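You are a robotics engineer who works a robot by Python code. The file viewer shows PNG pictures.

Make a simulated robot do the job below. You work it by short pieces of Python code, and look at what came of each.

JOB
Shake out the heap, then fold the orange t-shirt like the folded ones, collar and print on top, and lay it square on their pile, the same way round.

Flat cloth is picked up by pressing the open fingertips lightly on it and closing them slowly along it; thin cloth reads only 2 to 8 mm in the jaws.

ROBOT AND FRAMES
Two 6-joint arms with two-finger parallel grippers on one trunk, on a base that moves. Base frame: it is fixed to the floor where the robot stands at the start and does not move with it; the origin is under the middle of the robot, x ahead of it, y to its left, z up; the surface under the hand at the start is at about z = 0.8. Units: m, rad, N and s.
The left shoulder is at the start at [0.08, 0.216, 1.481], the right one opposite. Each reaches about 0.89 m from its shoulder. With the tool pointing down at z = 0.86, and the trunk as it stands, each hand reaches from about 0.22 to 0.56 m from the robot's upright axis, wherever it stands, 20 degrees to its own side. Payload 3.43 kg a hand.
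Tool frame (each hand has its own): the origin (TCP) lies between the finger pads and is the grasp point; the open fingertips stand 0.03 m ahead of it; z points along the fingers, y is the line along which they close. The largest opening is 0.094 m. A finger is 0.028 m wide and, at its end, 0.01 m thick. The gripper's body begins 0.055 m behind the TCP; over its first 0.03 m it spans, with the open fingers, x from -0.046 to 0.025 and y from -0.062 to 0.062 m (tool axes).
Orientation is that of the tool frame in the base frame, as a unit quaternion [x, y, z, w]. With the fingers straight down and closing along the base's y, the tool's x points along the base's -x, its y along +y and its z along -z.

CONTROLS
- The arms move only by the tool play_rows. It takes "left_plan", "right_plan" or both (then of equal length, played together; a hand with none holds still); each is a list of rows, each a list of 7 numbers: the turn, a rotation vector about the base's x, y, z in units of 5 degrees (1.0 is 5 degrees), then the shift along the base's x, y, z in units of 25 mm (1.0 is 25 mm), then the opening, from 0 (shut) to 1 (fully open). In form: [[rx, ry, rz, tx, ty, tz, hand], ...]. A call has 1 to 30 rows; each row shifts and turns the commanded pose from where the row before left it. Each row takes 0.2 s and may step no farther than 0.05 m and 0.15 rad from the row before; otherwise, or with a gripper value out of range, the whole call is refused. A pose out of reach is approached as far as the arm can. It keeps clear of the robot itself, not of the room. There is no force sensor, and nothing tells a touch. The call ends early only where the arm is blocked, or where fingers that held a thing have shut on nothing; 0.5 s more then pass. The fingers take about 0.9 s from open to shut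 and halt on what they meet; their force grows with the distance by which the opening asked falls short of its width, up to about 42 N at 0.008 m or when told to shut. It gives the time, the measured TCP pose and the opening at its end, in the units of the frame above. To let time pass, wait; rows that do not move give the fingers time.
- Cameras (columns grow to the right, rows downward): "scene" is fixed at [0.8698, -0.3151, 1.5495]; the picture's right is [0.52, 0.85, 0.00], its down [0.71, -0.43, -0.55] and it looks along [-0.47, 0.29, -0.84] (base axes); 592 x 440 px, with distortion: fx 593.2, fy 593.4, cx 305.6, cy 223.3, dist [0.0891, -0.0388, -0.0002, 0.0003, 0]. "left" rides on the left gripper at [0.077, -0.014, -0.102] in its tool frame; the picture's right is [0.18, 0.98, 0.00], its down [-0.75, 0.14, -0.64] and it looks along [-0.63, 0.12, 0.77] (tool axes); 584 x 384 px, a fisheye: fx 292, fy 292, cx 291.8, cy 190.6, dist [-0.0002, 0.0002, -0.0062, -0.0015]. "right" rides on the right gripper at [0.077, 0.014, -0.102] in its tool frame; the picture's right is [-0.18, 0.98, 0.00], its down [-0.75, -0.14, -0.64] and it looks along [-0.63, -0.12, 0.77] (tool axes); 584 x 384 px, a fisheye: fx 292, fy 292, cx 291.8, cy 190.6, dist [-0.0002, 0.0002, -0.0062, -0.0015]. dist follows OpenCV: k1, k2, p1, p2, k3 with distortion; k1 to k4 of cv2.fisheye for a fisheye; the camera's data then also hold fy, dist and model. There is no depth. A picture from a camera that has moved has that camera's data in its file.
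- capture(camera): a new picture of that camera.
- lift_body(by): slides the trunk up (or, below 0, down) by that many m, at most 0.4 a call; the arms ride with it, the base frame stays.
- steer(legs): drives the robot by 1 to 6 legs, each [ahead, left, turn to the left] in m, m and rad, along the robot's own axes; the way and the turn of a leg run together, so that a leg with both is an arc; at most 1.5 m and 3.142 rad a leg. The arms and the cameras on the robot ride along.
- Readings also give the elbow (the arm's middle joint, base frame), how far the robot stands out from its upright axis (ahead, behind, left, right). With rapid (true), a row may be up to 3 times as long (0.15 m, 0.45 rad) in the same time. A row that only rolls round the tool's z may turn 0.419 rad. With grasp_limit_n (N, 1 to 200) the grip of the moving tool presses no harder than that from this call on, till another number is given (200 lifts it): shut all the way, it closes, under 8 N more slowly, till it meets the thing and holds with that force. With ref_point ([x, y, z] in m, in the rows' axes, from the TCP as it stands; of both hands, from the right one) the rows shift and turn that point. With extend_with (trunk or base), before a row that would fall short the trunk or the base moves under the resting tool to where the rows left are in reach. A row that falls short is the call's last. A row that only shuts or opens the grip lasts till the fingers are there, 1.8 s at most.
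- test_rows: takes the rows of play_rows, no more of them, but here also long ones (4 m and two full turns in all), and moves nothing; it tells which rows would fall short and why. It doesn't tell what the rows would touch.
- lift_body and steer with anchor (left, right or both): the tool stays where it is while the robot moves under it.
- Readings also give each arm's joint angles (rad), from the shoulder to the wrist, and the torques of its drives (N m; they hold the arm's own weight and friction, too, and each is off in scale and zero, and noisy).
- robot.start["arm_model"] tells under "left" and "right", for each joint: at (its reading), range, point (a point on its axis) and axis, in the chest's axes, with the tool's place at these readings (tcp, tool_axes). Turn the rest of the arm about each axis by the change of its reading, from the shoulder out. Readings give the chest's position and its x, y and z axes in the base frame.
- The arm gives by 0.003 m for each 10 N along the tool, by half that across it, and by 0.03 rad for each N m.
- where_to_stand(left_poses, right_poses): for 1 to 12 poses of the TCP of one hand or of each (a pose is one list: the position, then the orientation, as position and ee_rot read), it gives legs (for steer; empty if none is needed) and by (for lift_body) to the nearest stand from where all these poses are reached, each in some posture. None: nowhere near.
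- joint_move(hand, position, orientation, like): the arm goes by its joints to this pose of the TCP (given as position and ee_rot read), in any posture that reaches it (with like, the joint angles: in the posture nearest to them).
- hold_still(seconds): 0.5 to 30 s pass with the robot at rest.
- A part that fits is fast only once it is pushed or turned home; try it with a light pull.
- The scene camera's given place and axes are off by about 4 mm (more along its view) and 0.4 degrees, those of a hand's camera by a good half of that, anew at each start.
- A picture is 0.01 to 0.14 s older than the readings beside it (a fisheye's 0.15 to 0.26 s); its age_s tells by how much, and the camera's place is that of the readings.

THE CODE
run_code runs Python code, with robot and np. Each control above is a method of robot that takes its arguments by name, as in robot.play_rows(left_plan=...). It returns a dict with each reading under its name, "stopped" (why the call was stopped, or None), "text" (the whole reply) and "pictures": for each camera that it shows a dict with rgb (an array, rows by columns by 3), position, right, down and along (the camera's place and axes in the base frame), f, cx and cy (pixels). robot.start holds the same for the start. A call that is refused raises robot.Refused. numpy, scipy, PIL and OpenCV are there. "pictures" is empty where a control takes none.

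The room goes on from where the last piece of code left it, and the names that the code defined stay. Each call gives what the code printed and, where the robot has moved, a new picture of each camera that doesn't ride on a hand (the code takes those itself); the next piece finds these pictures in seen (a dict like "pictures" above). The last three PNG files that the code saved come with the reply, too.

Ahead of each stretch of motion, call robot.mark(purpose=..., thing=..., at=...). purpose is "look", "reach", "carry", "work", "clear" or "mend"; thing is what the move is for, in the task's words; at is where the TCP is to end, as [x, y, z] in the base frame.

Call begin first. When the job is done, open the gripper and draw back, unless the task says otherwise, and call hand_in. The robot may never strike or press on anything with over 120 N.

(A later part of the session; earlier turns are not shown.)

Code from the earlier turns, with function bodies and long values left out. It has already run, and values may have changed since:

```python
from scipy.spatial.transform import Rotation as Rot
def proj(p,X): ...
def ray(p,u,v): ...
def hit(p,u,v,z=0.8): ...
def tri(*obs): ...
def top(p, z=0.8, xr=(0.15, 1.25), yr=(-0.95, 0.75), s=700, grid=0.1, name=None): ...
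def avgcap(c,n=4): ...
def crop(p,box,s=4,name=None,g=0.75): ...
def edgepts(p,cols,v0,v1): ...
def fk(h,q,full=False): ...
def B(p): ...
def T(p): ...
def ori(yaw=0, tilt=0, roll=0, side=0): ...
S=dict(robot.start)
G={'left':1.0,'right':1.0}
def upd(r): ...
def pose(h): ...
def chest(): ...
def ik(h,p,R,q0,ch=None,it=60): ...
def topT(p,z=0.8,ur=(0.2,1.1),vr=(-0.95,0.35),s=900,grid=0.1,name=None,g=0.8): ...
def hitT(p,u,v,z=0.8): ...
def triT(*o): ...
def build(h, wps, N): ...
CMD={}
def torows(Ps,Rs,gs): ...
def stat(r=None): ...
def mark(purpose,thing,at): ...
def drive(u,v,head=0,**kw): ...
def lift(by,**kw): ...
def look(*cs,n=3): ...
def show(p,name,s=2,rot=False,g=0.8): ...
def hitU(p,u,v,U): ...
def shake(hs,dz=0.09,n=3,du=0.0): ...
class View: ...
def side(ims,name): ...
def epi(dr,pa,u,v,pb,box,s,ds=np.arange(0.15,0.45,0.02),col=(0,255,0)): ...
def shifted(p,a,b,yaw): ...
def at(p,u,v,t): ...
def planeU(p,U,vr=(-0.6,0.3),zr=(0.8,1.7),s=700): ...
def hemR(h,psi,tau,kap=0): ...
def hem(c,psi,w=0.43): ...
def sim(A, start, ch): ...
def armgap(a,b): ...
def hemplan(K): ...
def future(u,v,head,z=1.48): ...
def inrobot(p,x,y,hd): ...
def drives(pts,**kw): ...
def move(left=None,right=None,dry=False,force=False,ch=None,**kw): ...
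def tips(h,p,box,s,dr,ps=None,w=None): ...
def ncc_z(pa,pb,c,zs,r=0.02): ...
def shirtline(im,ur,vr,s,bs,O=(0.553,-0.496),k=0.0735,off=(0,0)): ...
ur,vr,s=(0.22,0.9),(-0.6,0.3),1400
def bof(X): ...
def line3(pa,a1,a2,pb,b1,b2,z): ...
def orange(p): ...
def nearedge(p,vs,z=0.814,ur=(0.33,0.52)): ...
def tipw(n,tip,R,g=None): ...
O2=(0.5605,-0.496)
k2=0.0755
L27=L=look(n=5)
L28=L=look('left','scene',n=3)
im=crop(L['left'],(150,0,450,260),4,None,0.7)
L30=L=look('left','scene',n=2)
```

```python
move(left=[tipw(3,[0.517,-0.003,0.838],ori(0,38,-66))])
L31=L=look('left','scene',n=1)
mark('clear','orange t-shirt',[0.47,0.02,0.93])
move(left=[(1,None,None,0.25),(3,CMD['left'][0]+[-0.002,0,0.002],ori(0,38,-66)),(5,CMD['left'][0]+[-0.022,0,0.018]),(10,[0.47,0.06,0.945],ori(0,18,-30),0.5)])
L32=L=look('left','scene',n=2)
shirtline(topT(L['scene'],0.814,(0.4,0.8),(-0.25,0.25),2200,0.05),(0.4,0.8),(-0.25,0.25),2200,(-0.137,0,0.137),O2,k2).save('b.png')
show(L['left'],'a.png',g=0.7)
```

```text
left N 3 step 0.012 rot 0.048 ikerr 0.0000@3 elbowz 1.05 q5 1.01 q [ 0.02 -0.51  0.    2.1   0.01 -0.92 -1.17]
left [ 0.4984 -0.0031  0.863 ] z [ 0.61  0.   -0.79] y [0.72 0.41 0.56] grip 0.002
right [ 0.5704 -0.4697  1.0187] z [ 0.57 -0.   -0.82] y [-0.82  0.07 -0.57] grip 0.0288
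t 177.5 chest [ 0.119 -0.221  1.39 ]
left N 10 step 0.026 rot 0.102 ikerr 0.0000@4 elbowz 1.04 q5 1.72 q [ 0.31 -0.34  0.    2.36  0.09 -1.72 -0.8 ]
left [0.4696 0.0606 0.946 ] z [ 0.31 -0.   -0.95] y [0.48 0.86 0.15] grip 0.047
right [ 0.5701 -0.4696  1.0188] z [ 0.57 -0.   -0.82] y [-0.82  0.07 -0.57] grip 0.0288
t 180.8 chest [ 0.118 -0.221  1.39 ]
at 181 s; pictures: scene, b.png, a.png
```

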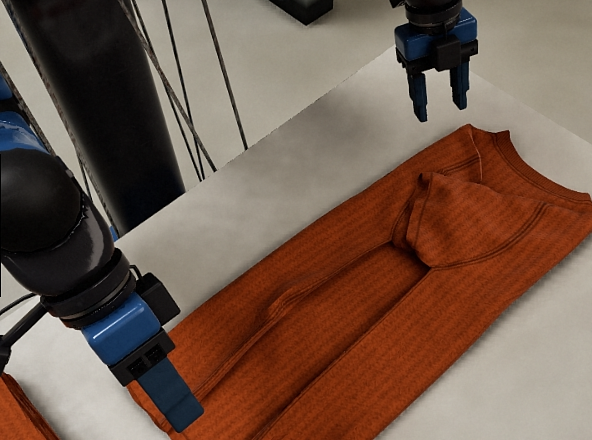

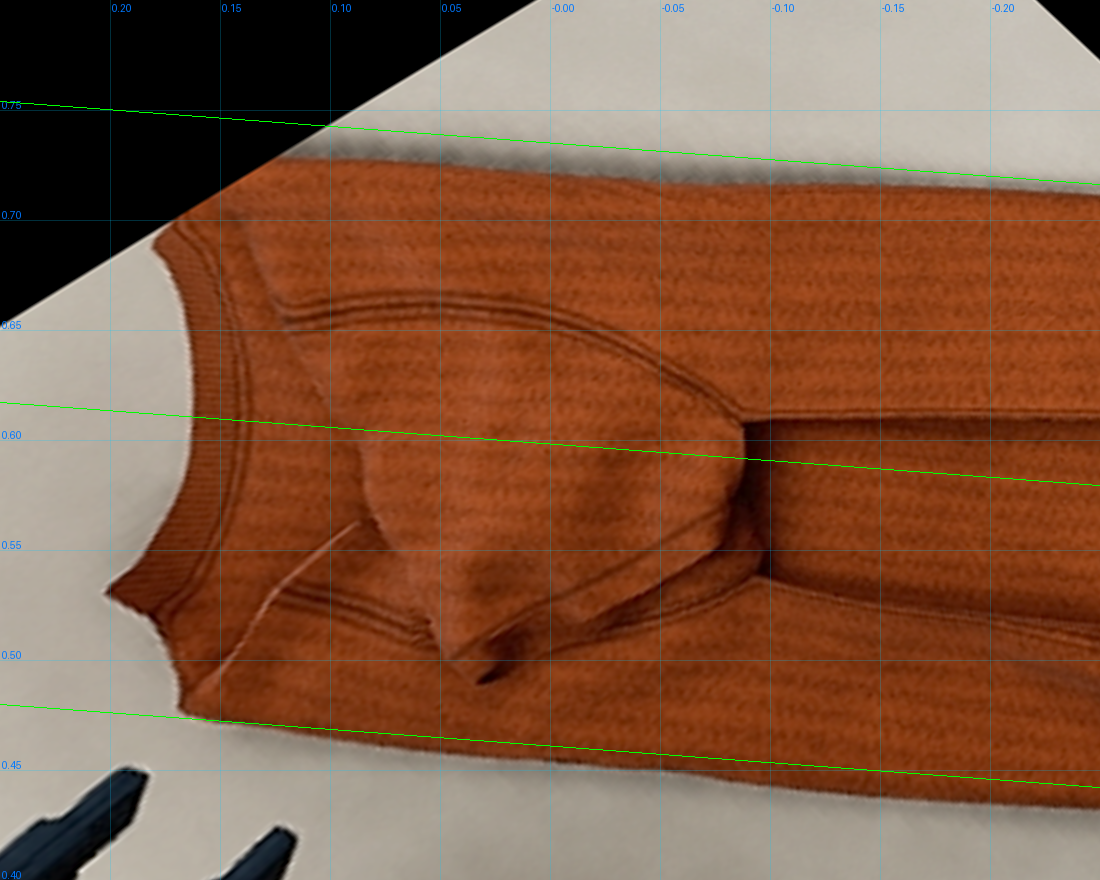

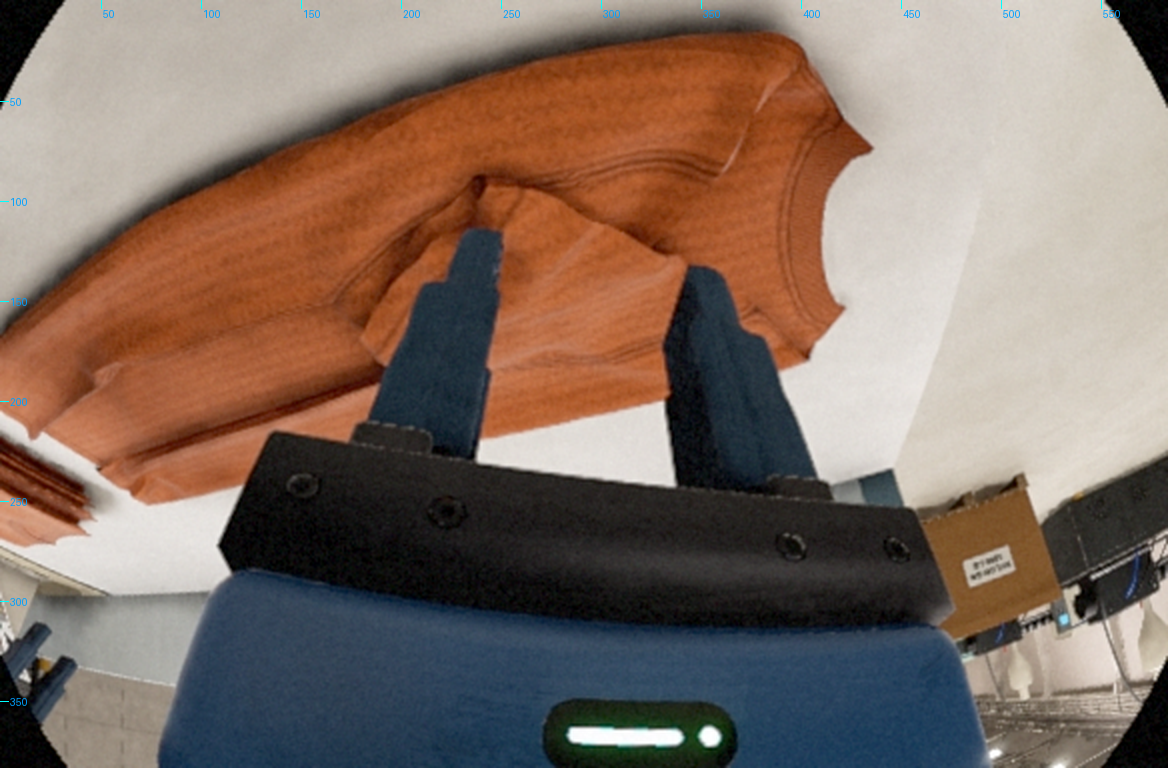

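```python
def check(pl,Rl,pr_,Rr,u,v,head,z):
    chf=(np.array([u,v,z]),Rot.from_euler('z',head,degrees=True).as_matrix());arms=[];o=[]
    for h,p,R in(('left',pl,Rl),('right',pr_,Rr)):
        q,e,er,pts=ik(h,p,R,[0,0.4,0,1.4,0,-1.7,0],chf,300);arms.append(np.array([pts[1],pts[3],pts[5],p]));o.append((q.round(2),round(e+0.2*er,4),pts[3].round(2)))
    print(o[0],'\n',o[1],'gap %.3f'%armgap(*arms))
for head,z in((30,1.31),(30,1.34)):
    print('--',head,z)
    check([0.497,0.155,0.83],ori(0,4,-4,-6),[0.712,0.14,0.83],ori(0,10,-4,-5),0.06,-0.11,head,z)
    check([0.492,0.05,0.94],ori(0,25,-4,15),[0.705,0.035,0.94],ori(0,15,-4,25),0.06,-0.11,head,z)
    check([0.46,-0.47,0.87],ori(0,18,-2,22),[0.676,-0.48,0.87],ori(0,12,-2,35),0.03,-0.62,head,z)
```

```text
-- 30 1.31
(array([-0.39,  0.32,  0.  ,  1.54,  0.12, -1.8 , -0.17]), np.float64(0.0001), array([0.17, 0.14, 0.98])) 
 (array([-0.23,  0.82,  0.  ,  0.68, -0.18, -1.44,  0.84]), np.float64(0.0), array([ 0.45, -0.06,  1.09])) gap 0.148
(array([-0.81,  0.23,  0.  ,  1.95, -0.36, -1.8 ,  0.01]), np.float64(0.0), array([0.14, 0.08, 0.97])) 
 (array([ 0.06,  0.39,  0.  ,  1.71,  0.25, -1.66,  0.67]), np.float64(0.0), array([ 0.39, -0.18,  0.99])) gap 0.157
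(array([-0.88,  0.24,  0.  ,  1.71, -0.46, -1.74,  0.13]), np.float64(0.0), array([ 0.11, -0.44,  0.97])) 
 (array([ 0.14,  0.31,  0.  ,  1.56,  0.46, -1.42,  0.52]), np.float64(0.0), array([ 0.34, -0.71,  0.98])) gap 0.146
-- 30 1.34
(array([-0.39,  0.31,  0.  ,  1.46,  0.11, -1.71, -0.18]), np.float64(0.0001), array([0.17, 0.14, 1.01])) 
 (array([-0.23,  0.88,  0.  ,  0.47, -0.19, -1.28,  0.87]), np.float64(0.0), array([ 0.46, -0.05,  1.14])) gap 0.152
(array([-0.81,  0.2 ,  0.  ,  1.9 , -0.36, -1.72,  0.04]), np.float64(0.0), array([0.12, 0.09, 0.99])) 
 (array([ 0.06,  0.36,  0.  ,  1.66,  0.25, -1.58,  0.65]), np.float64(0.0), array([ 0.38, -0.18,  1.01])) gap 0.157
(array([-0.88,  0.23,  0.  ,  1.63, -0.46, -1.66,  0.17]), np.float64(0.0), array([ 0.1 , -0.43,  1.  ])) 
 (array([ 0.14,  0.3 ,  0.  ,  1.48,  0.47, -1.34,  0.48]), np.float64(0.0002), array([ 0.34, -0.71,  1.  ])) gap 0.141
at 181 s; pictures: none, as the robot has not moved
```

```python
mark('reach','shoulders of the orange t-shirt',[0.605,0.147,0.88])
r=drives([(0.06,-0.11,30)])
if not r['stopped']:
    move(left=[(6,[0.37,0.24,0.965]),(12,[0.495,0.157,0.955],ori(0,6,-4,-6),0.5)],
         right=[(6,[0.655,0.03,1.0]),(12,[0.708,0.142,0.955],ori(0,10,-4,-5),0.5)])
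    r=lift(-0.075)
    L33=L=look(n=3)
    side([crop(L['left'],(100,0,500,300),2,None,0.7),crop(L['right'],(100,0,500,300),2,None,0.7)],'a.png')
    side([topT(L['left'],0.81,(0.44,0.60),(0.06,0.24),3500,0.02),topT(L['right'],0.81,(0.64,0.80),(0.06,0.24),3500,0.02)],'b.png')
```

```text
left [0.2215 0.3101 0.9456] z [ 0.27  0.16 -0.95] y [-0.03  0.99  0.15] grip 0.047
right [ 0.5766 -0.0954  1.0192] z [ 0.5   0.29 -0.82] y [-0.74 -0.36 -0.57] grip 0.0288
t 183.2 chest [ 0.061 -0.11   1.39 ]
[0.0801, -0.0937, 0.748]
left N 12 step 0.029 rot 0.026 ikerr 0.0000@1 elbowz 1.03 q5 1.96 q [-0.39  0.33  0.    1.67  0.12 -1.91 -0.15]
right N 12 step 0.026 rot 0.174 ikerr 0.0001@12 elbowz 1.03 q5 1.75 q [-0.24  0.78  0.    0.89 -0.18 -1.61  0.81]
arm gap 0.150
Traceback (most recent call last):
  File "code73", line 5, in <module>
    move(left=[(6,[0.37,0.24,0.965]),(12,[0.495,0.157,0.955],ori(0,6,-4,-6),0.5)],
    ~~~~^^^^^^^^^^^^^^^^^^^^^^^^^^^^^^^^^^^^^^^^^^^^^^^^^^^^^^^^^^^^^^^^^^^^^^^^^^
  File "code47", line 18, in move
    if not ok and not force: raise Exception('plan not ok')
                             ^^^^^^^^^^^^^^^^^^^^^^^^^^^^^^
Exception: plan not ok
at 183 s; pictures: scene
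```

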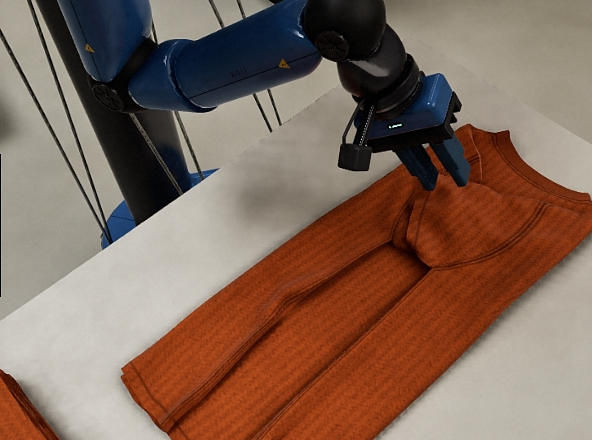

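```python
Lh=look(n=3)
side([shirtline(topT(Lh['scene'],0.81,(0.38,0.78),(-0.56,-0.2),1800,0.05),(0.38,0.78),(-0.56,-0.2),1800,(),O2,k2),topT(L27['right'],0.808,(0.38,0.78),(-0.56,-0.2),1800,0.05)],'c.png')
move(left=[(7,[0.37,0.24,0.965]),(15,[0.495,0.157,0.955],ori(0,6,-4,-6),0.5)],
     right=[(7,[0.655,0.03,1.0]),(15,[0.708,0.142,0.955],ori(0,10,-4,-5),0.5)])
r=lift(-0.075)
L33=L=look(n=3)
side([crop(L['left'],(100,0,500,300),2,None,0.7),crop(L['right'],(100,0,500,300),2,None,0.7)],'a.png')
side([topT(L['left'],0.81,(0.44,0.60),(0.06,0.24),3500,0.02),topT(L['right'],0.81,(0.64,0.80),(0.06,0.24),3500,0.02)],'b.png')
```

```text
left N 15 step 0.026 rot 0.021 ikerr 0.0000@1 elbowz 1.03 q5 1.95 q [-0.39  0.33  0.    1.67  0.12 -1.91 -0.15]
right N 15 step 0.024 rot 0.139 ikerr 0.0000@15 elbowz 1.03 q5 1.73 q [-0.24  0.78  0.    0.89 -0.18 -1.61  0.81]
arm gap 0.150
left [0.4965 0.1565 0.9544] z [ 0.1  -0.1  -0.99] y [ 0.07  0.99 -0.09] grip 0.047
right [0.7097 0.1421 0.9544] z [ 0.18 -0.08 -0.98] y [ 0.07  0.99 -0.07] grip 0.0478
t 187.2 chest [ 0.063 -0.111  1.39 ]
left [0.4966 0.1571 0.8806] z [ 0.1  -0.1  -0.99] y [ 0.07  0.99 -0.09] grip 0.047
right [0.7097 0.1416 0.8802] z [ 0.18 -0.08 -0.98] y [ 0.07  1.   -0.07] grip 0.0478
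t 188.7 chest [ 0.062 -0.111  1.316]
at 189 s; pictures: scene, c.png, a.png, b.png
```

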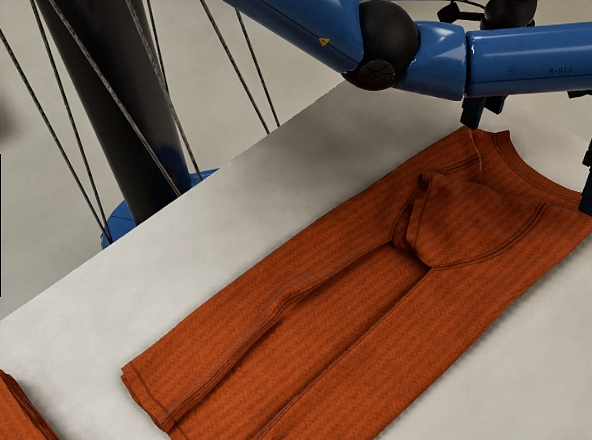

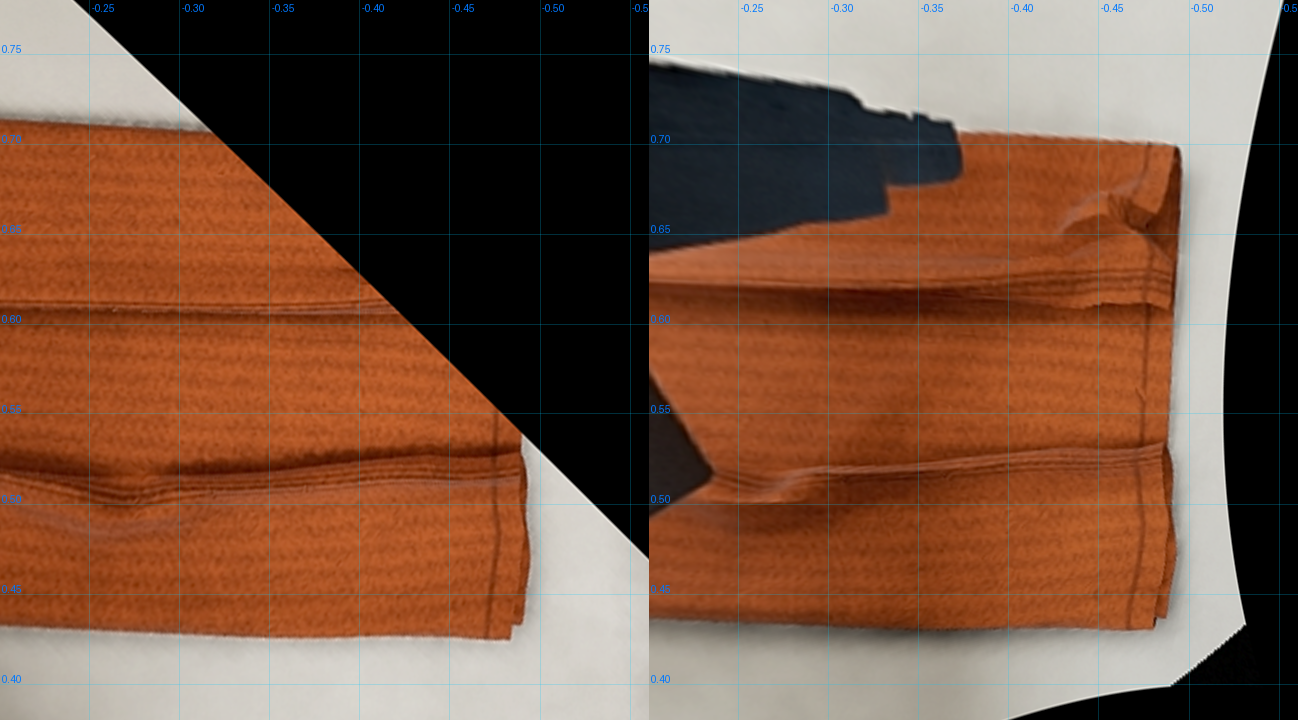

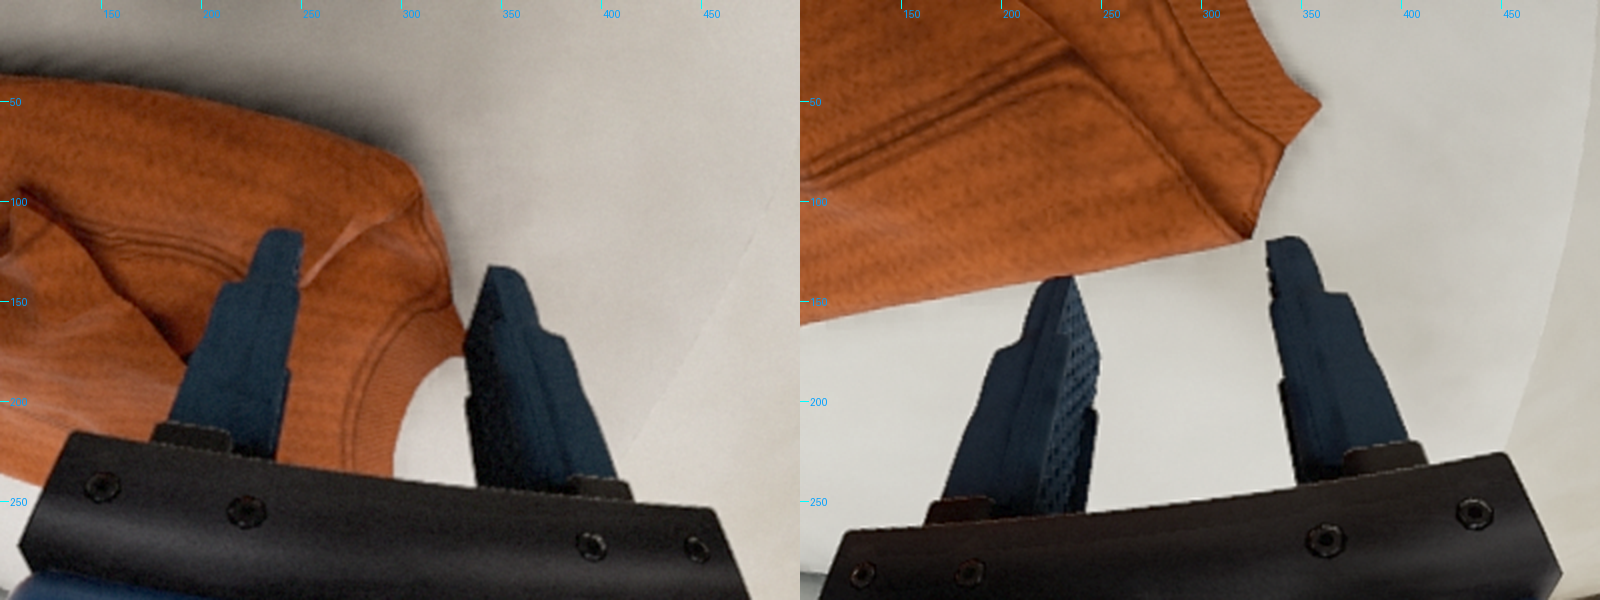

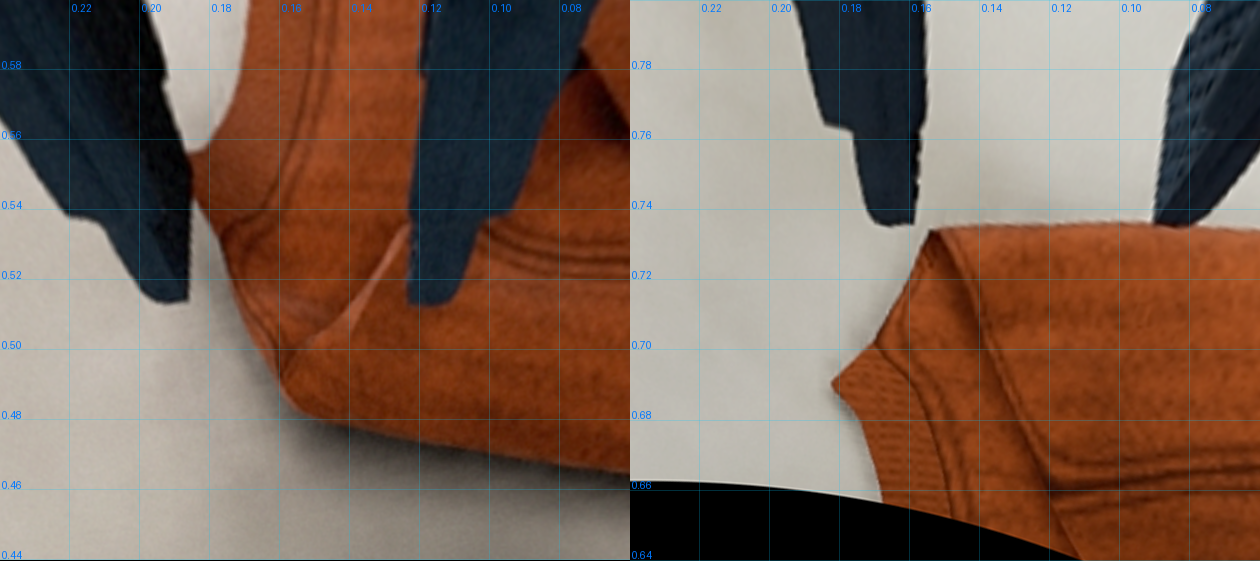

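```python
tq0={h:np.array(S[h+'_joint torques']) for h in('left','right')}
def pinch(p,d,g,n0=4):
    p=np.array(p,float)
    return [(n0-2,p+[0,0,0.018]),(n0,p,None,g),(n0+1,p,None,g),(n0+2,p),(n0+7,None,None,0.0),(n0+8,p+d),(n0+9,None,None,0.0)]
move(left=pinch([0.500,0.154,0.830],np.array([0,-0.016,0.001]),0.5),right=pinch([0.7115,0.151,0.831],np.array([0,-0.016,0.001]),0.5))
for h in tq0: print(h,(np.array(S[h+'_joint torques'])-tq0[h]).round(2),(pose(h)[0]-CMD[h][0]).round(4))
L34=L=look('left','right',n=2)
side([crop(L['left'],(100,0,500,300),2,None,0.7),crop(L['right'],(100,0,500,300),2,None,0.7)],'a.png')
```

```text
left N 13 step 0.019 rot 0.000 ikerr 0.0001@4 elbowz 0.98 q5 1.85 q [-0.43  0.3   0.    1.55  0.11 -1.76 -0.13]
right N 13 step 0.019 rot 0.000 ikerr 0.0001@12 elbowz 1.09 q5 1.53 q [-0.23  0.79  0.    0.73 -0.18 -1.45  0.83]
arm gap 0.141
left [0.4998 0.1386 0.8343] z [ 0.11 -0.1  -0.99] y [ 0.07  0.99 -0.09] grip 0.0063
right [0.7109 0.1365 0.8346] z [ 0.18 -0.08 -0.98] y [ 0.07  1.   -0.07] grip 0.0035
t 193.1 chest [ 0.061 -0.111  1.316]
left [-0.51 -5.44  0.35 -2.72  0.21 -0.48  0.06] [-0.0002  0.0006  0.0033]
right [ 0.02 -4.33  0.13 -1.97 -0.1  -0.3  -0.05] [-0.0006  0.0015  0.0026]
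at 193 s; pictures: scene, a.png
```

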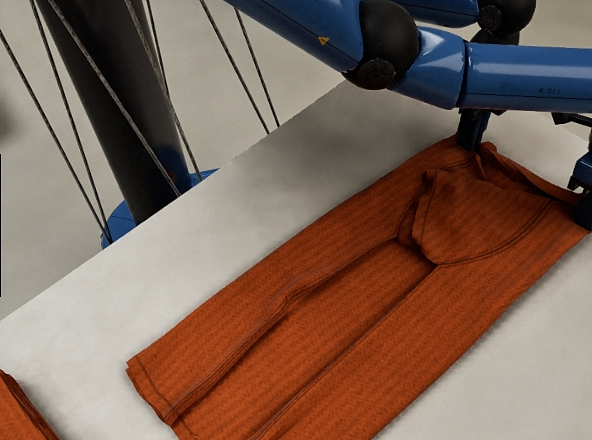

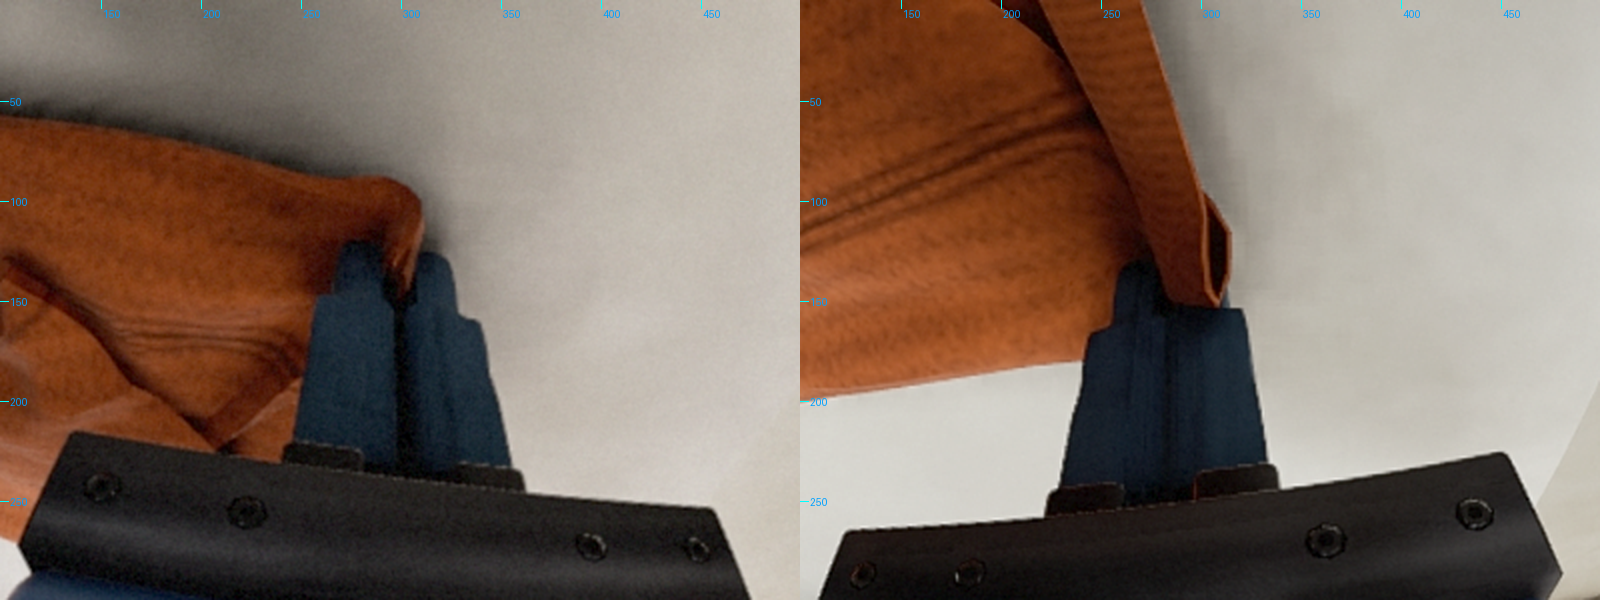

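```python
mark('work','fold the orange t-shirt in half',[0.57,-0.455,0.865])
move(left=[tipw(4,[0.501,0.112,0.862],ori(0,12,-4,3)),tipw(8,[0.497,0.052,0.898],ori(0,20,-3,14)),tipw(12,[0.492,-0.02,0.885],ori(0,22,-3,22))],
     right=[tipw(4,[0.714,0.108,0.862],ori(0,12,-4,8)),tipw(8,[0.710,0.045,0.898],ori(0,14,-3,22)),tipw(12,[0.705,-0.028,0.885],ori(0,14,-3,34))])
L35=L=look(n=1)
topT(L['scene'],0.814,ur,vr,s,0.05).save('a.png')
side([crop(L['left'],(0,0,500,300),1.6,None,0.7),crop(L['right'],(0,0,500,300),1.6,None,0.7)],'b.png')
```

```text
left N 12 step 0.021 rot 0.058 ikerr 0.0000@7 elbowz 0.97 q5 1.86 q [-1.04  0.29  0.    1.74 -0.53 -1.82  0.2 ]
right N 12 step 0.022 rot 0.061 ikerr 0.0001@1 elbowz 0.97 q5 1.66 q [ 0.28  0.23  0.    1.78  0.49 -1.58  0.49]
arm gap 0.129
left [ 0.4817 -0.0129  0.9172] z [ 0.37  0.32 -0.87] y [0.05 0.93 0.36] grip 0.0055
right [ 0.6974 -0.0448  0.9083] z [ 0.24  0.55 -0.8 ] y [0.05 0.82 0.57] grip 0.0035
t 196.2 chest [ 0.062 -0.111  1.316]
588, 0.485]
right_joint torques: [-0.01, 13.87, -1.11, 8.08, 0.42, 0.44, 0.05]
right_elbow: [0.396, -0.146, 0.971]
left joints allow a turn about the tool's z of: [3.142, -2.793]
right joints allow a turn about the tool's z of: [2.443, -3.491]
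trunk travel left (down, up): [-0.647, 0.193]
robot x, y, heading: [0.0801, -0.0937, 0.748]
stands out: [0.61, 0.4, 0.37, 0.39]
chest position: [0.0851, -0.0946, 1.3156]
chest axes: [[0.7335, 0.6797, -0.0002], [-0.6797, 0.7335, 0.0], [0.0002, 0.0001, 1.0]]
Traceback (most recent call last):
  File "code76", line 3, in <module>
    move(left=[tipw(4,[0.501,0.112,0.862],ori(0,12,-4,3)),tipw(8,[0.497,0.052,0.898],ori(0,20,-3,14)),tipw(12,[0.492,-0.02,0.885],ori(0,22,-3,22))],
    ~~~~^^^^^^^^^^^^^^^^^^^^^^^^^^^^^^^^^^^^^^^^^^^^^^^^^^^^^^^^^^^^^^^^^^^^^^^^^^^^^^^^^^^^^^^^^^^^^^^^^^^^^^^^^^^^^^^^^^^^^^^^^^^^^^^^^^^^^^^^^^^^
  File "code47", line 28, in move
    if short: print(r['text'][-500:]); raise Exception('ended early')
                                       ^^^^^^^^^^^^^^^^^^^^^^^^^^^^^^
Exception: ended early
at 197 s; pictures: scene
```

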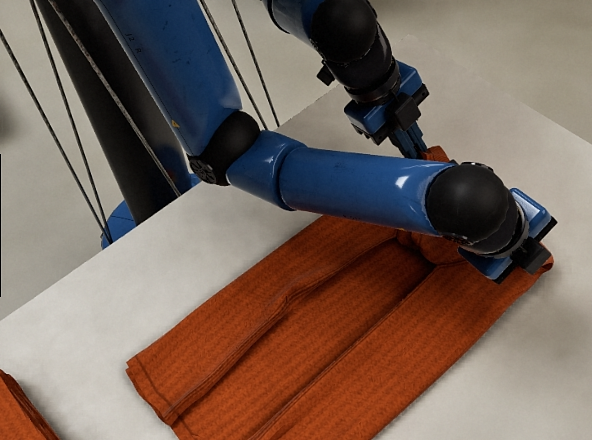

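```python
print(S['text'])
L35=L=look(n=2)
side([crop(L['left'],(0,0,584,384),1.5,None,0.7),crop(L['right'],(0,0,584,384),1.5,None,0.7)],'b.png')
```

```text
time: 196.2
left_position: [0.4728, 0.0933, 0.9172]
left_ee_rot: [-0.05, 0.967, 0.194, 0.158]
left_grip_width: 0.0055
left_joint angles: [-0.993, 0.274, 0.0, 1.799, -0.483, -1.833, 0.164]
left_joint torques: [0.95, 12.6, -0.64, 7.04, -0.17, 0.58, -0.18]
left_elbow: [0.126, 0.085, 0.977]
left hand out of reach, approached as far as the arm can: row 12 (row 12: the arm would meet the robot's body; short by 0.019 m and 0.035 rad)
right_position: [0.6902, 0.1096, 0.9083]
right_ee_rot: [-0.045, 0.949, 0.305, 0.073]
right_grip_width: 0.0035
right_joint angles: [0.284, 0.23, 0.0, 1.782, 0.492, -1.588, 0.485]
right_joint torques: [-0.01, 13.87, -1.11, 8.08, 0.42, 0.44, 0.05]
right_elbow: [0.396, -0.146, 0.971]
left joints allow a turn about the tool's z of: [3.142, -2.793]
right joints allow a turn about the tool's z of: [2.443, -3.491]
trunk travel left (down, up): [-0.647, 0.193]
robot x, y, heading: [0.0801, -0.0937, 0.748]
stands out: [0.61, 0.4, 0.37, 0.39]
chest position: [0.0851, -0.0946, 1.3156]
chest axes: [[0.7335, 0.6797, -0.0002], [-0.6797, 0.7335, 0.0], [0.0002, 0.0001, 1.0]]
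at 197 s; pictures: b.png
```

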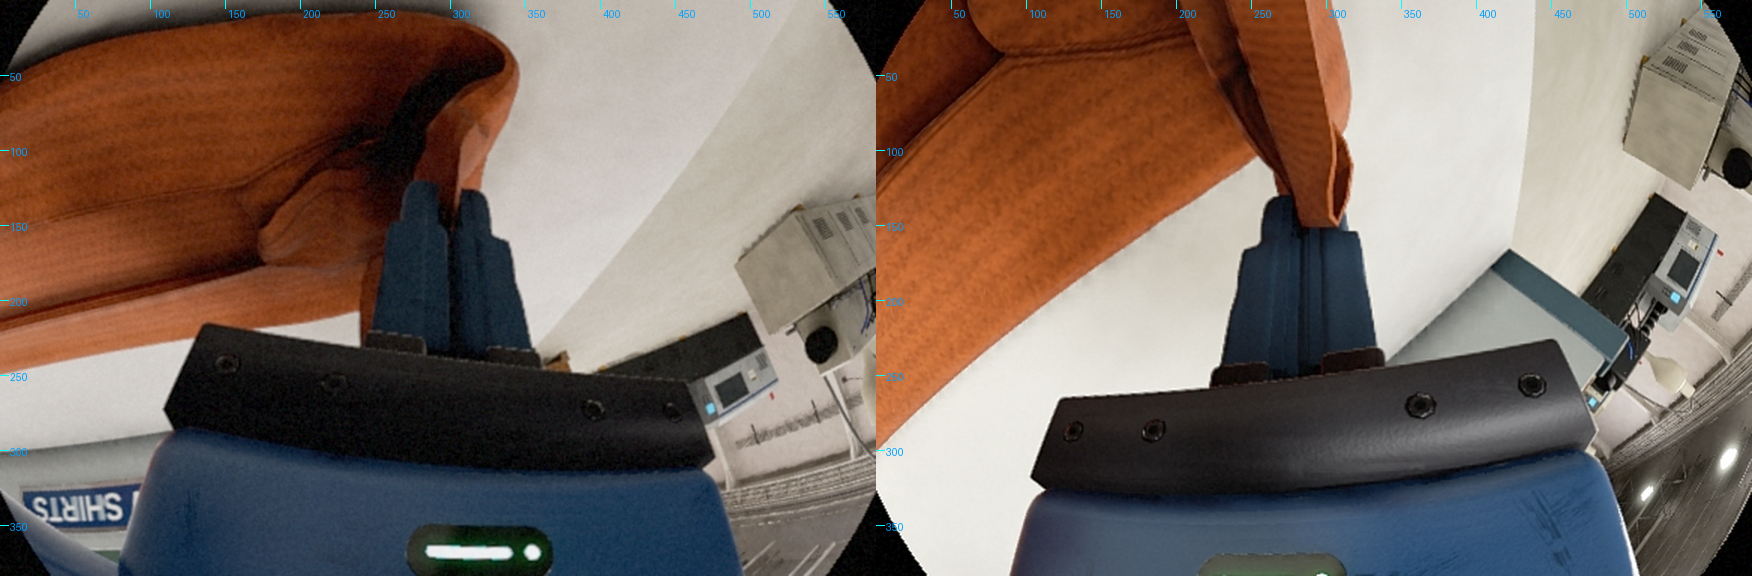

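```python
G['left']=G['right']=0.0
c0=chest()[0]
r=drives([(c0[0]-0.034,c0[1]-0.405,30)])
L36=L=look(n=3)
topT(L['scene'],0.825,(0.35,0.8),(-0.6,0.0),1800,0.05).save('a.png')
side([crop(L['left'],(0,0,584,384),1.5,None,0.7),crop(L['right'],(0,0,584,384),1.5,None,0.7)],'b.png')
```

```text
left [ 0.4567 -0.4241  0.917 ] z [ 0.37  0.32 -0.87] y [0.05 0.93 0.36] grip 0.0055
right [ 0.6722 -0.4566  0.9089] z [ 0.24  0.54 -0.8 ] y [0.06 0.82 0.57] grip 0.0035
t 200.1 chest [ 0.037 -0.521  1.316]
[0.1519, -0.4972, 0.744]
at 201 s; pictures: scene, a.png, b.png
```

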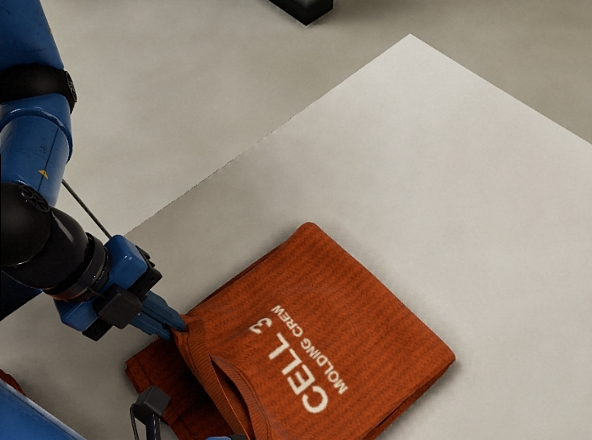

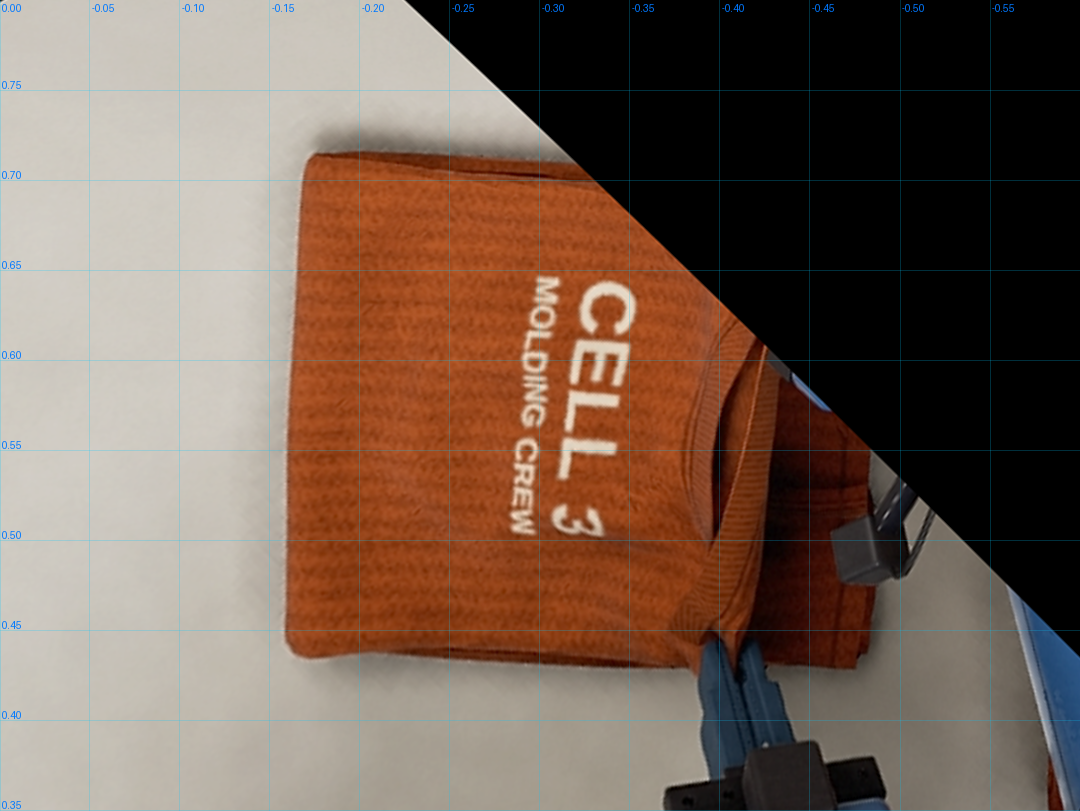

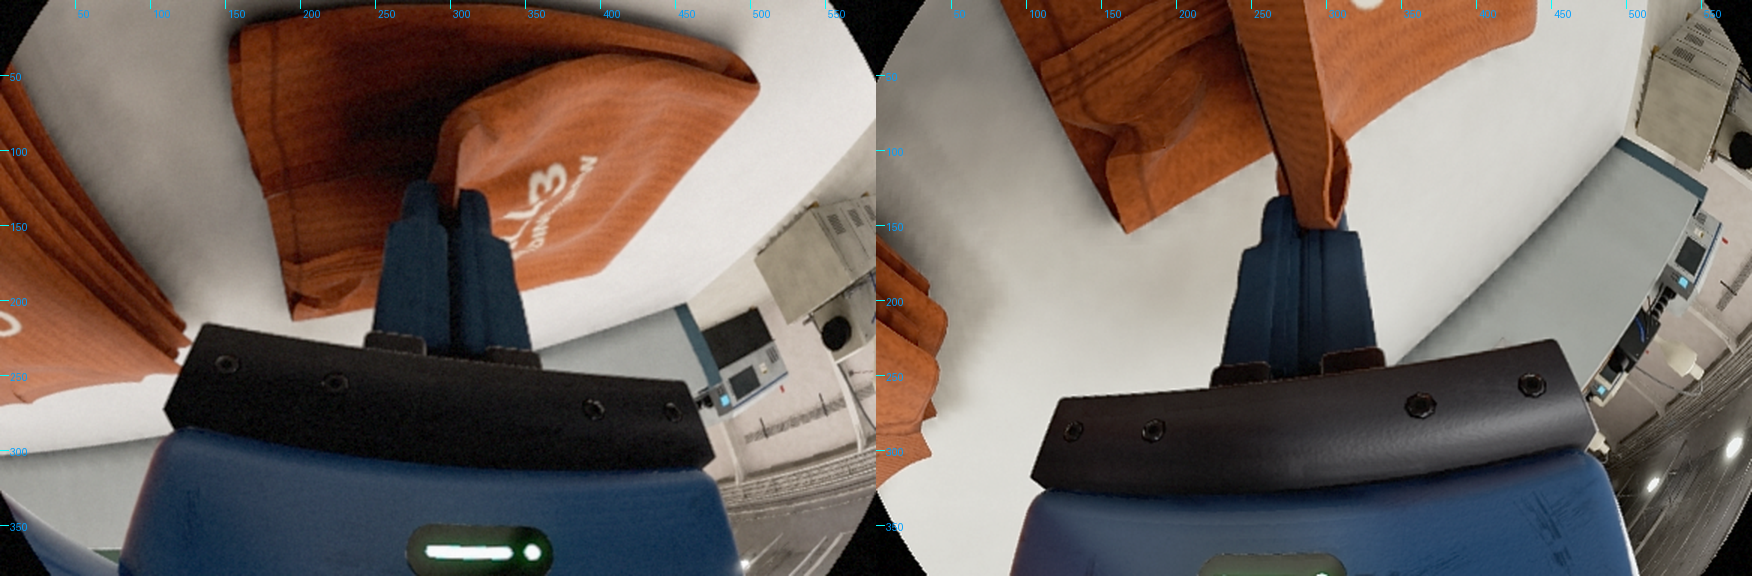

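```python
A=dict(left=[tipw(3,[0.464,-0.443,0.865],ori(0,23,-3,15)),tipw(6,[0.460,-0.457,0.828],ori(0,23,-3,14))],
       right=[tipw(3,[0.677,-0.457,0.862],ori(0,12,-3,38)),tipw(6,[0.674,-0.466,0.828],ori(0,10,-3,40))])
pl_=move(**A,dry=True)
r=robot.test_rows(**pl_);print(r['text'][:900])
```

```text
left N 6 step 0.014 rot 0.031 ikerr 0.0000@6 elbowz 0.97 q5 1.81 q [-1.05  0.22  0.    1.68 -0.4  -1.65  0.34]
right N 6 step 0.013 rot 0.025 ikerr 0.0000@6 elbowz 0.97 q5 1.58 q [ 0.4   0.19  0.    1.61  0.65 -1.5   0.3 ]
arm gap 0.147
left hand would fall short: row 1, 2, 3, 4, 5, 6 (row 1: the arm would meet the robot's body; short by 0.01 m and 0.017 rad; no clear posture reaches the last pose from here; it does with the base -0.1 m ahead and 0.0 to the left; it does with the tool turned by [-0.244, -0.017, -0.105] rad about the base axes; with extend_with the robot looks for a place from which the rows are in reach)
at 201 s; pictures: scene
```

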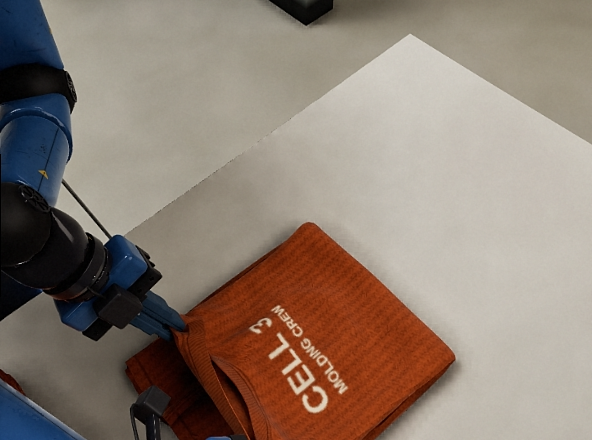

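```python
c0=chest()[0]
r=drives([(c0[0]-0.008,c0[1]-0.044,30)])
pL,RL=pose('left');print(pL+0.03*RL[:,2])
A=dict(left=[tipw(5,[0.460,-0.457,0.828],ori(0,20,-3,16))],
       right=[tipw(5,[0.674,-0.466,0.828],ori(0,12,-3,36))])
pl_=move(**A,dry=True)
r=robot.test_rows(**pl_);print(r['text'][:500])
if 'fall short' not in r['text'] or 'no row' in r['text'] or 'No row' in r['text']:
    move(**A)
    L37=L=look(n=3)
    topT(L['scene'],0.825,(0.35,0.8),(-0.6,0.0),1800,0.05).save('a.png')
    side([crop(L['left'],(0,0,584,384),1.5,None,0.7),crop(L['right'],(0,0,584,384),1.5,None,0.7)],'b.png')
```

```text
left [ 0.4465 -0.4704  0.9169] z [ 0.37  0.32 -0.87] y [0.05 0.93 0.36] grip 0.0053
right [ 0.6621 -0.5028  0.9088] z [ 0.24  0.54 -0.8 ] y [0.06 0.82 0.57] grip 0.0035
t 202.8 chest [ 0.027 -0.567  1.316]
[0.1505, -0.5464, 0.741]
[ 0.45754541 -0.46091795  0.89065245]
left N 5 step 0.012 rot 0.015 ikerr 0.0000@5 elbowz 0.97 q5 1.80 q [-0.95  0.23  0.    1.68 -0.39 -1.67  0.24]
right N 5 step 0.012 rot 0.009 ikerr 0.0000@5 elbowz 0.97 q5 1.56 q [ 0.26  0.23  0.    1.59  0.53 -1.43  0.41]
arm gap 0.151
every row is in reach
left N 5 step 0.012 rot 0.015 ikerr 0.0000@5 elbowz 0.97 q5 1.80 q [-0.95  0.23  0.    1.68 -0.39 -1.67  0.24]
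right N 5 step 0.012 rot 0.009 ikerr 0.0000@5 elbowz 0.97 q5 1.56 q [ 0.26  0.23  0.    1.59  0.53 -1.43  0.41]
arm gap 0.151
left [ 0.4494 -0.4647  0.8548] z [ 0.34  0.26 -0.9 ] y [0.05 0.95 0.29] grip 0.0055
right [ 0.6683 -0.4816  0.8523] z [ 0.21  0.57 -0.79] y [0.05 0.8  0.59] grip 0.0035
t 205.3 chest [ 0.026 -0.566  1.316]
at 205 s; pictures: scene, a.png, b.png
```

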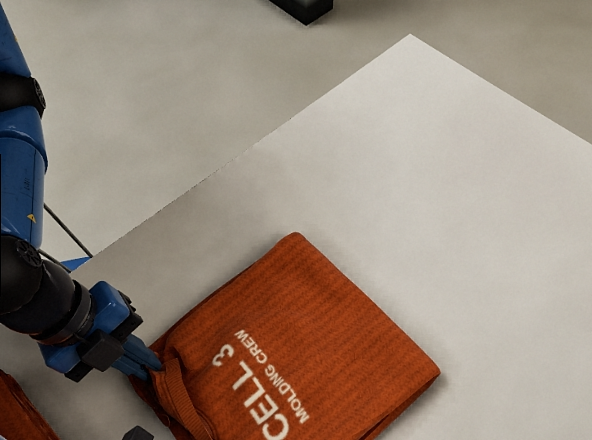

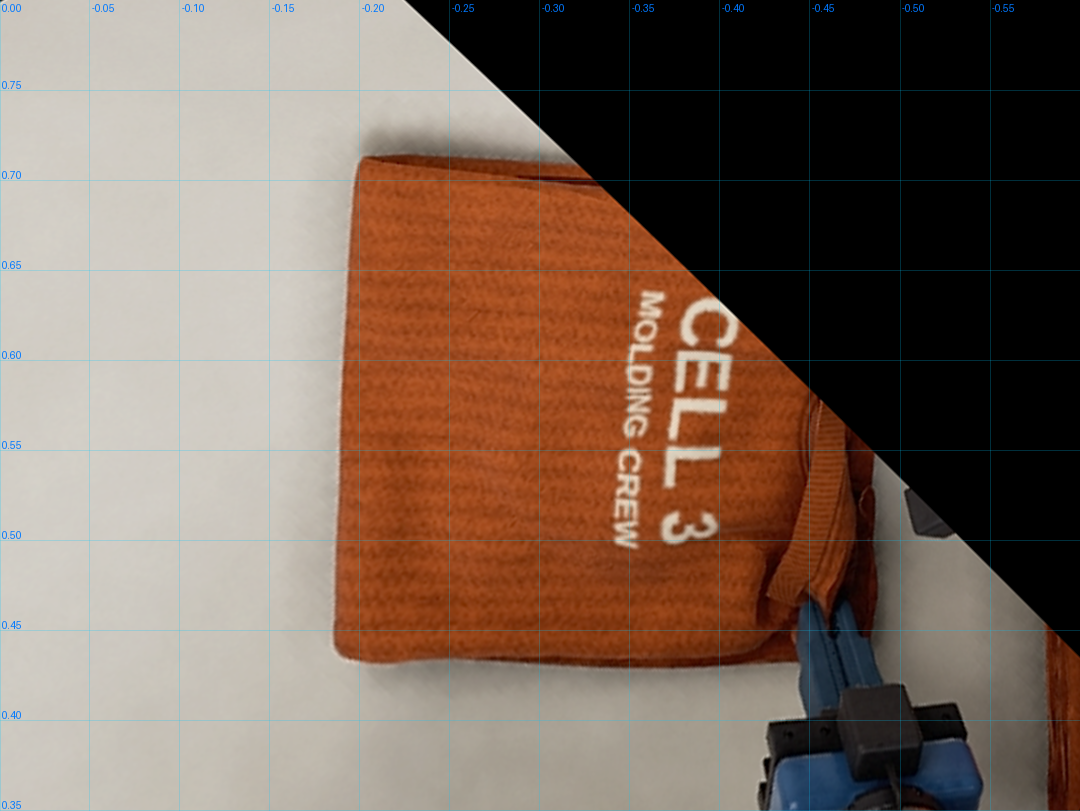

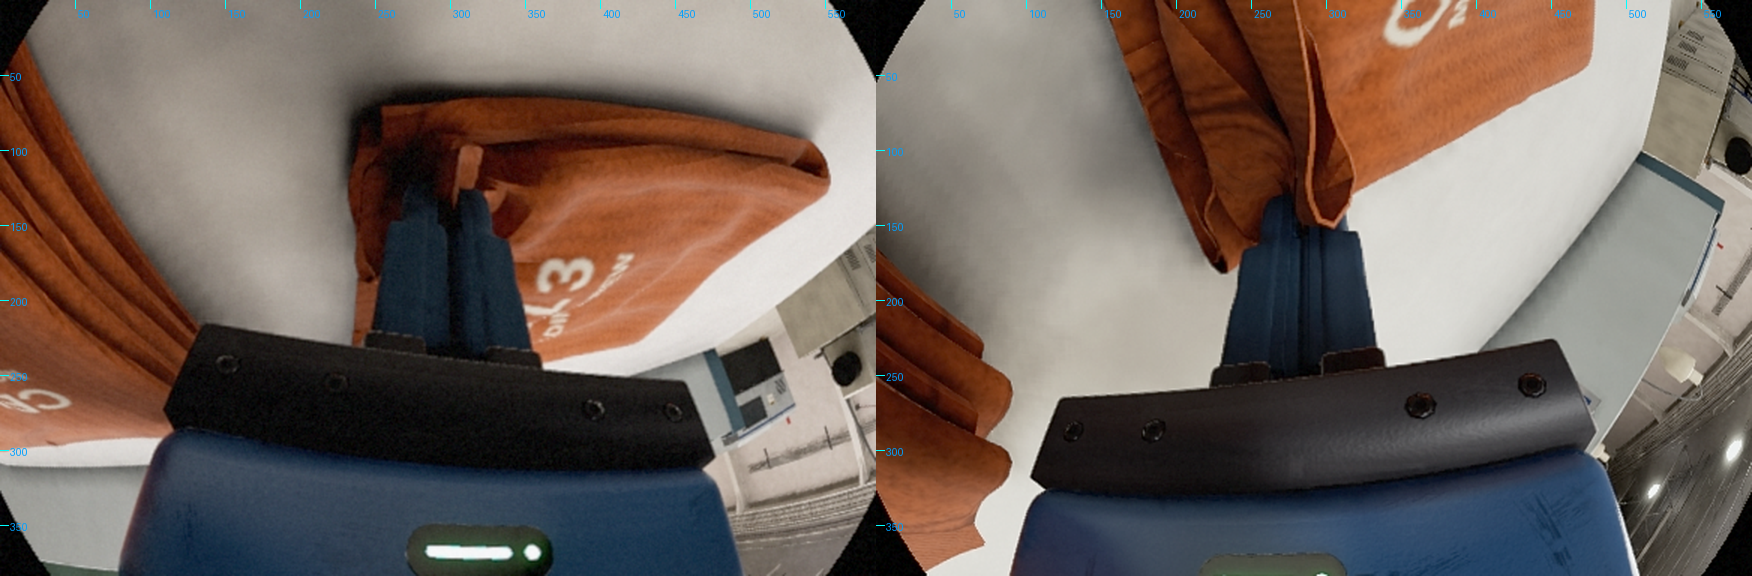

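```python
c0=chest()[0]
r=drives([(c0[0],c0[1]-0.075,30)],anchor='both')
A=dict(left=[tipw(3,[0.460,-0.481,0.828],ori(0,20,-3,22))],right=[tipw(3,[0.674,-0.490,0.829],ori(0,12,-3,34))])
move(**A)
pl0=CMD['left'][0];pr0=CMD['right'][0]
mark('clear','orange t-shirt',[0.56,-0.53,0.92])
move(left=[(1,None,None,0.28),(3,pl0+[0,-0.002,0.003]),(6,pl0+[0,-0.032,0.008],ori(0,20,-3,22)),(9,pl0+[0,-0.045,0.06],ori(0,22,-3,15))],
     right=[(1,None,None,0.28),(3,pr0+[0,-0.002,0.004]),(6,pr0+[0,-0.03,0.014],ori(0,12,-3,30)),(9,pr0+[0,-0.04,0.065],ori(0,12,-3,25))])
r=lift(0.11)
L38=L=look(n=3)
topT(L['scene'],0.825,(0.35,0.8),(-0.6,0.0),1800,0.05).save('a.png')
side([crop(L['left'],(0,0,584,384),1.5,None,0.7),crop(L['right'],(0,0,584,384),1.5,None,0.7)],'b.png')
```

```text
left [ 0.4499 -0.4627  0.8555] z [ 0.34  0.26 -0.9 ] y [0.05 0.95 0.29] grip 0.0055
right [ 0.6675 -0.4813  0.8525] z [ 0.21  0.58 -0.79] y [0.05 0.8  0.6 ] grip 0.0035
t 207.7 chest [ 0.026 -0.64   1.316]
[0.1629, -0.6206, 0.753]
left N 3 step 0.010 rot 0.034 ikerr 0.0000@1 elbowz 0.97 q5 1.66 q [-0.89  0.2   0.    1.69 -0.47 -1.66  0.15]
right N 3 step 0.008 rot 0.012 ikerr 0.0001@3 elbowz 0.98 q5 1.38 q [ 0.15  0.28  0.    1.53  0.46 -1.38  0.51]
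arm gap 0.147
left [ 0.4497 -0.493   0.8543] z [ 0.34  0.35 -0.87] y [0.05 0.92 0.39] grip 0.0055
right [ 0.6677 -0.5069  0.8537] z [ 0.2   0.55 -0.81] y [0.05 0.82 0.57] grip 0.0035
t 208.6 chest [ 0.026 -0.641  1.316]
left N 9 step 0.024 rot 0.042 ikerr 0.0002@6 elbowz 0.97 q5 1.80 q [-0.94  0.26  0.    1.83 -0.39 -1.8   0.17]
right N 9 step 0.023 rot 0.029 ikerr 0.0002@5 elbowz 0.98 q5 1.69 q [ 0.17  0.33  0.    1.73  0.32 -1.69  0.55]
arm gap 0.128
left [ 0.4501 -0.5377  0.9142] z [ 0.37  0.24 -0.9 ] y [0.05 0.96 0.28] grip 0.0265
right [ 0.668  -0.5471  0.9183] z [ 0.2   0.41 -0.89] y [0.05 0.9  0.43] grip 0.0265
t 211.0 chest [ 0.026 -0.641  1.316]
left [ 0.4498 -0.5373  1.023 ] z [ 0.37  0.24 -0.9 ] y [0.05 0.96 0.28] grip 0.0265
right [ 0.6681 -0.5468  1.0277] z [ 0.2   0.41 -0.89] y [0.05 0.9  0.43] grip 0.0265
t 213.2 chest [ 0.027 -0.641  1.425]
at 213 s; pictures: scene, a.png, b.png
```

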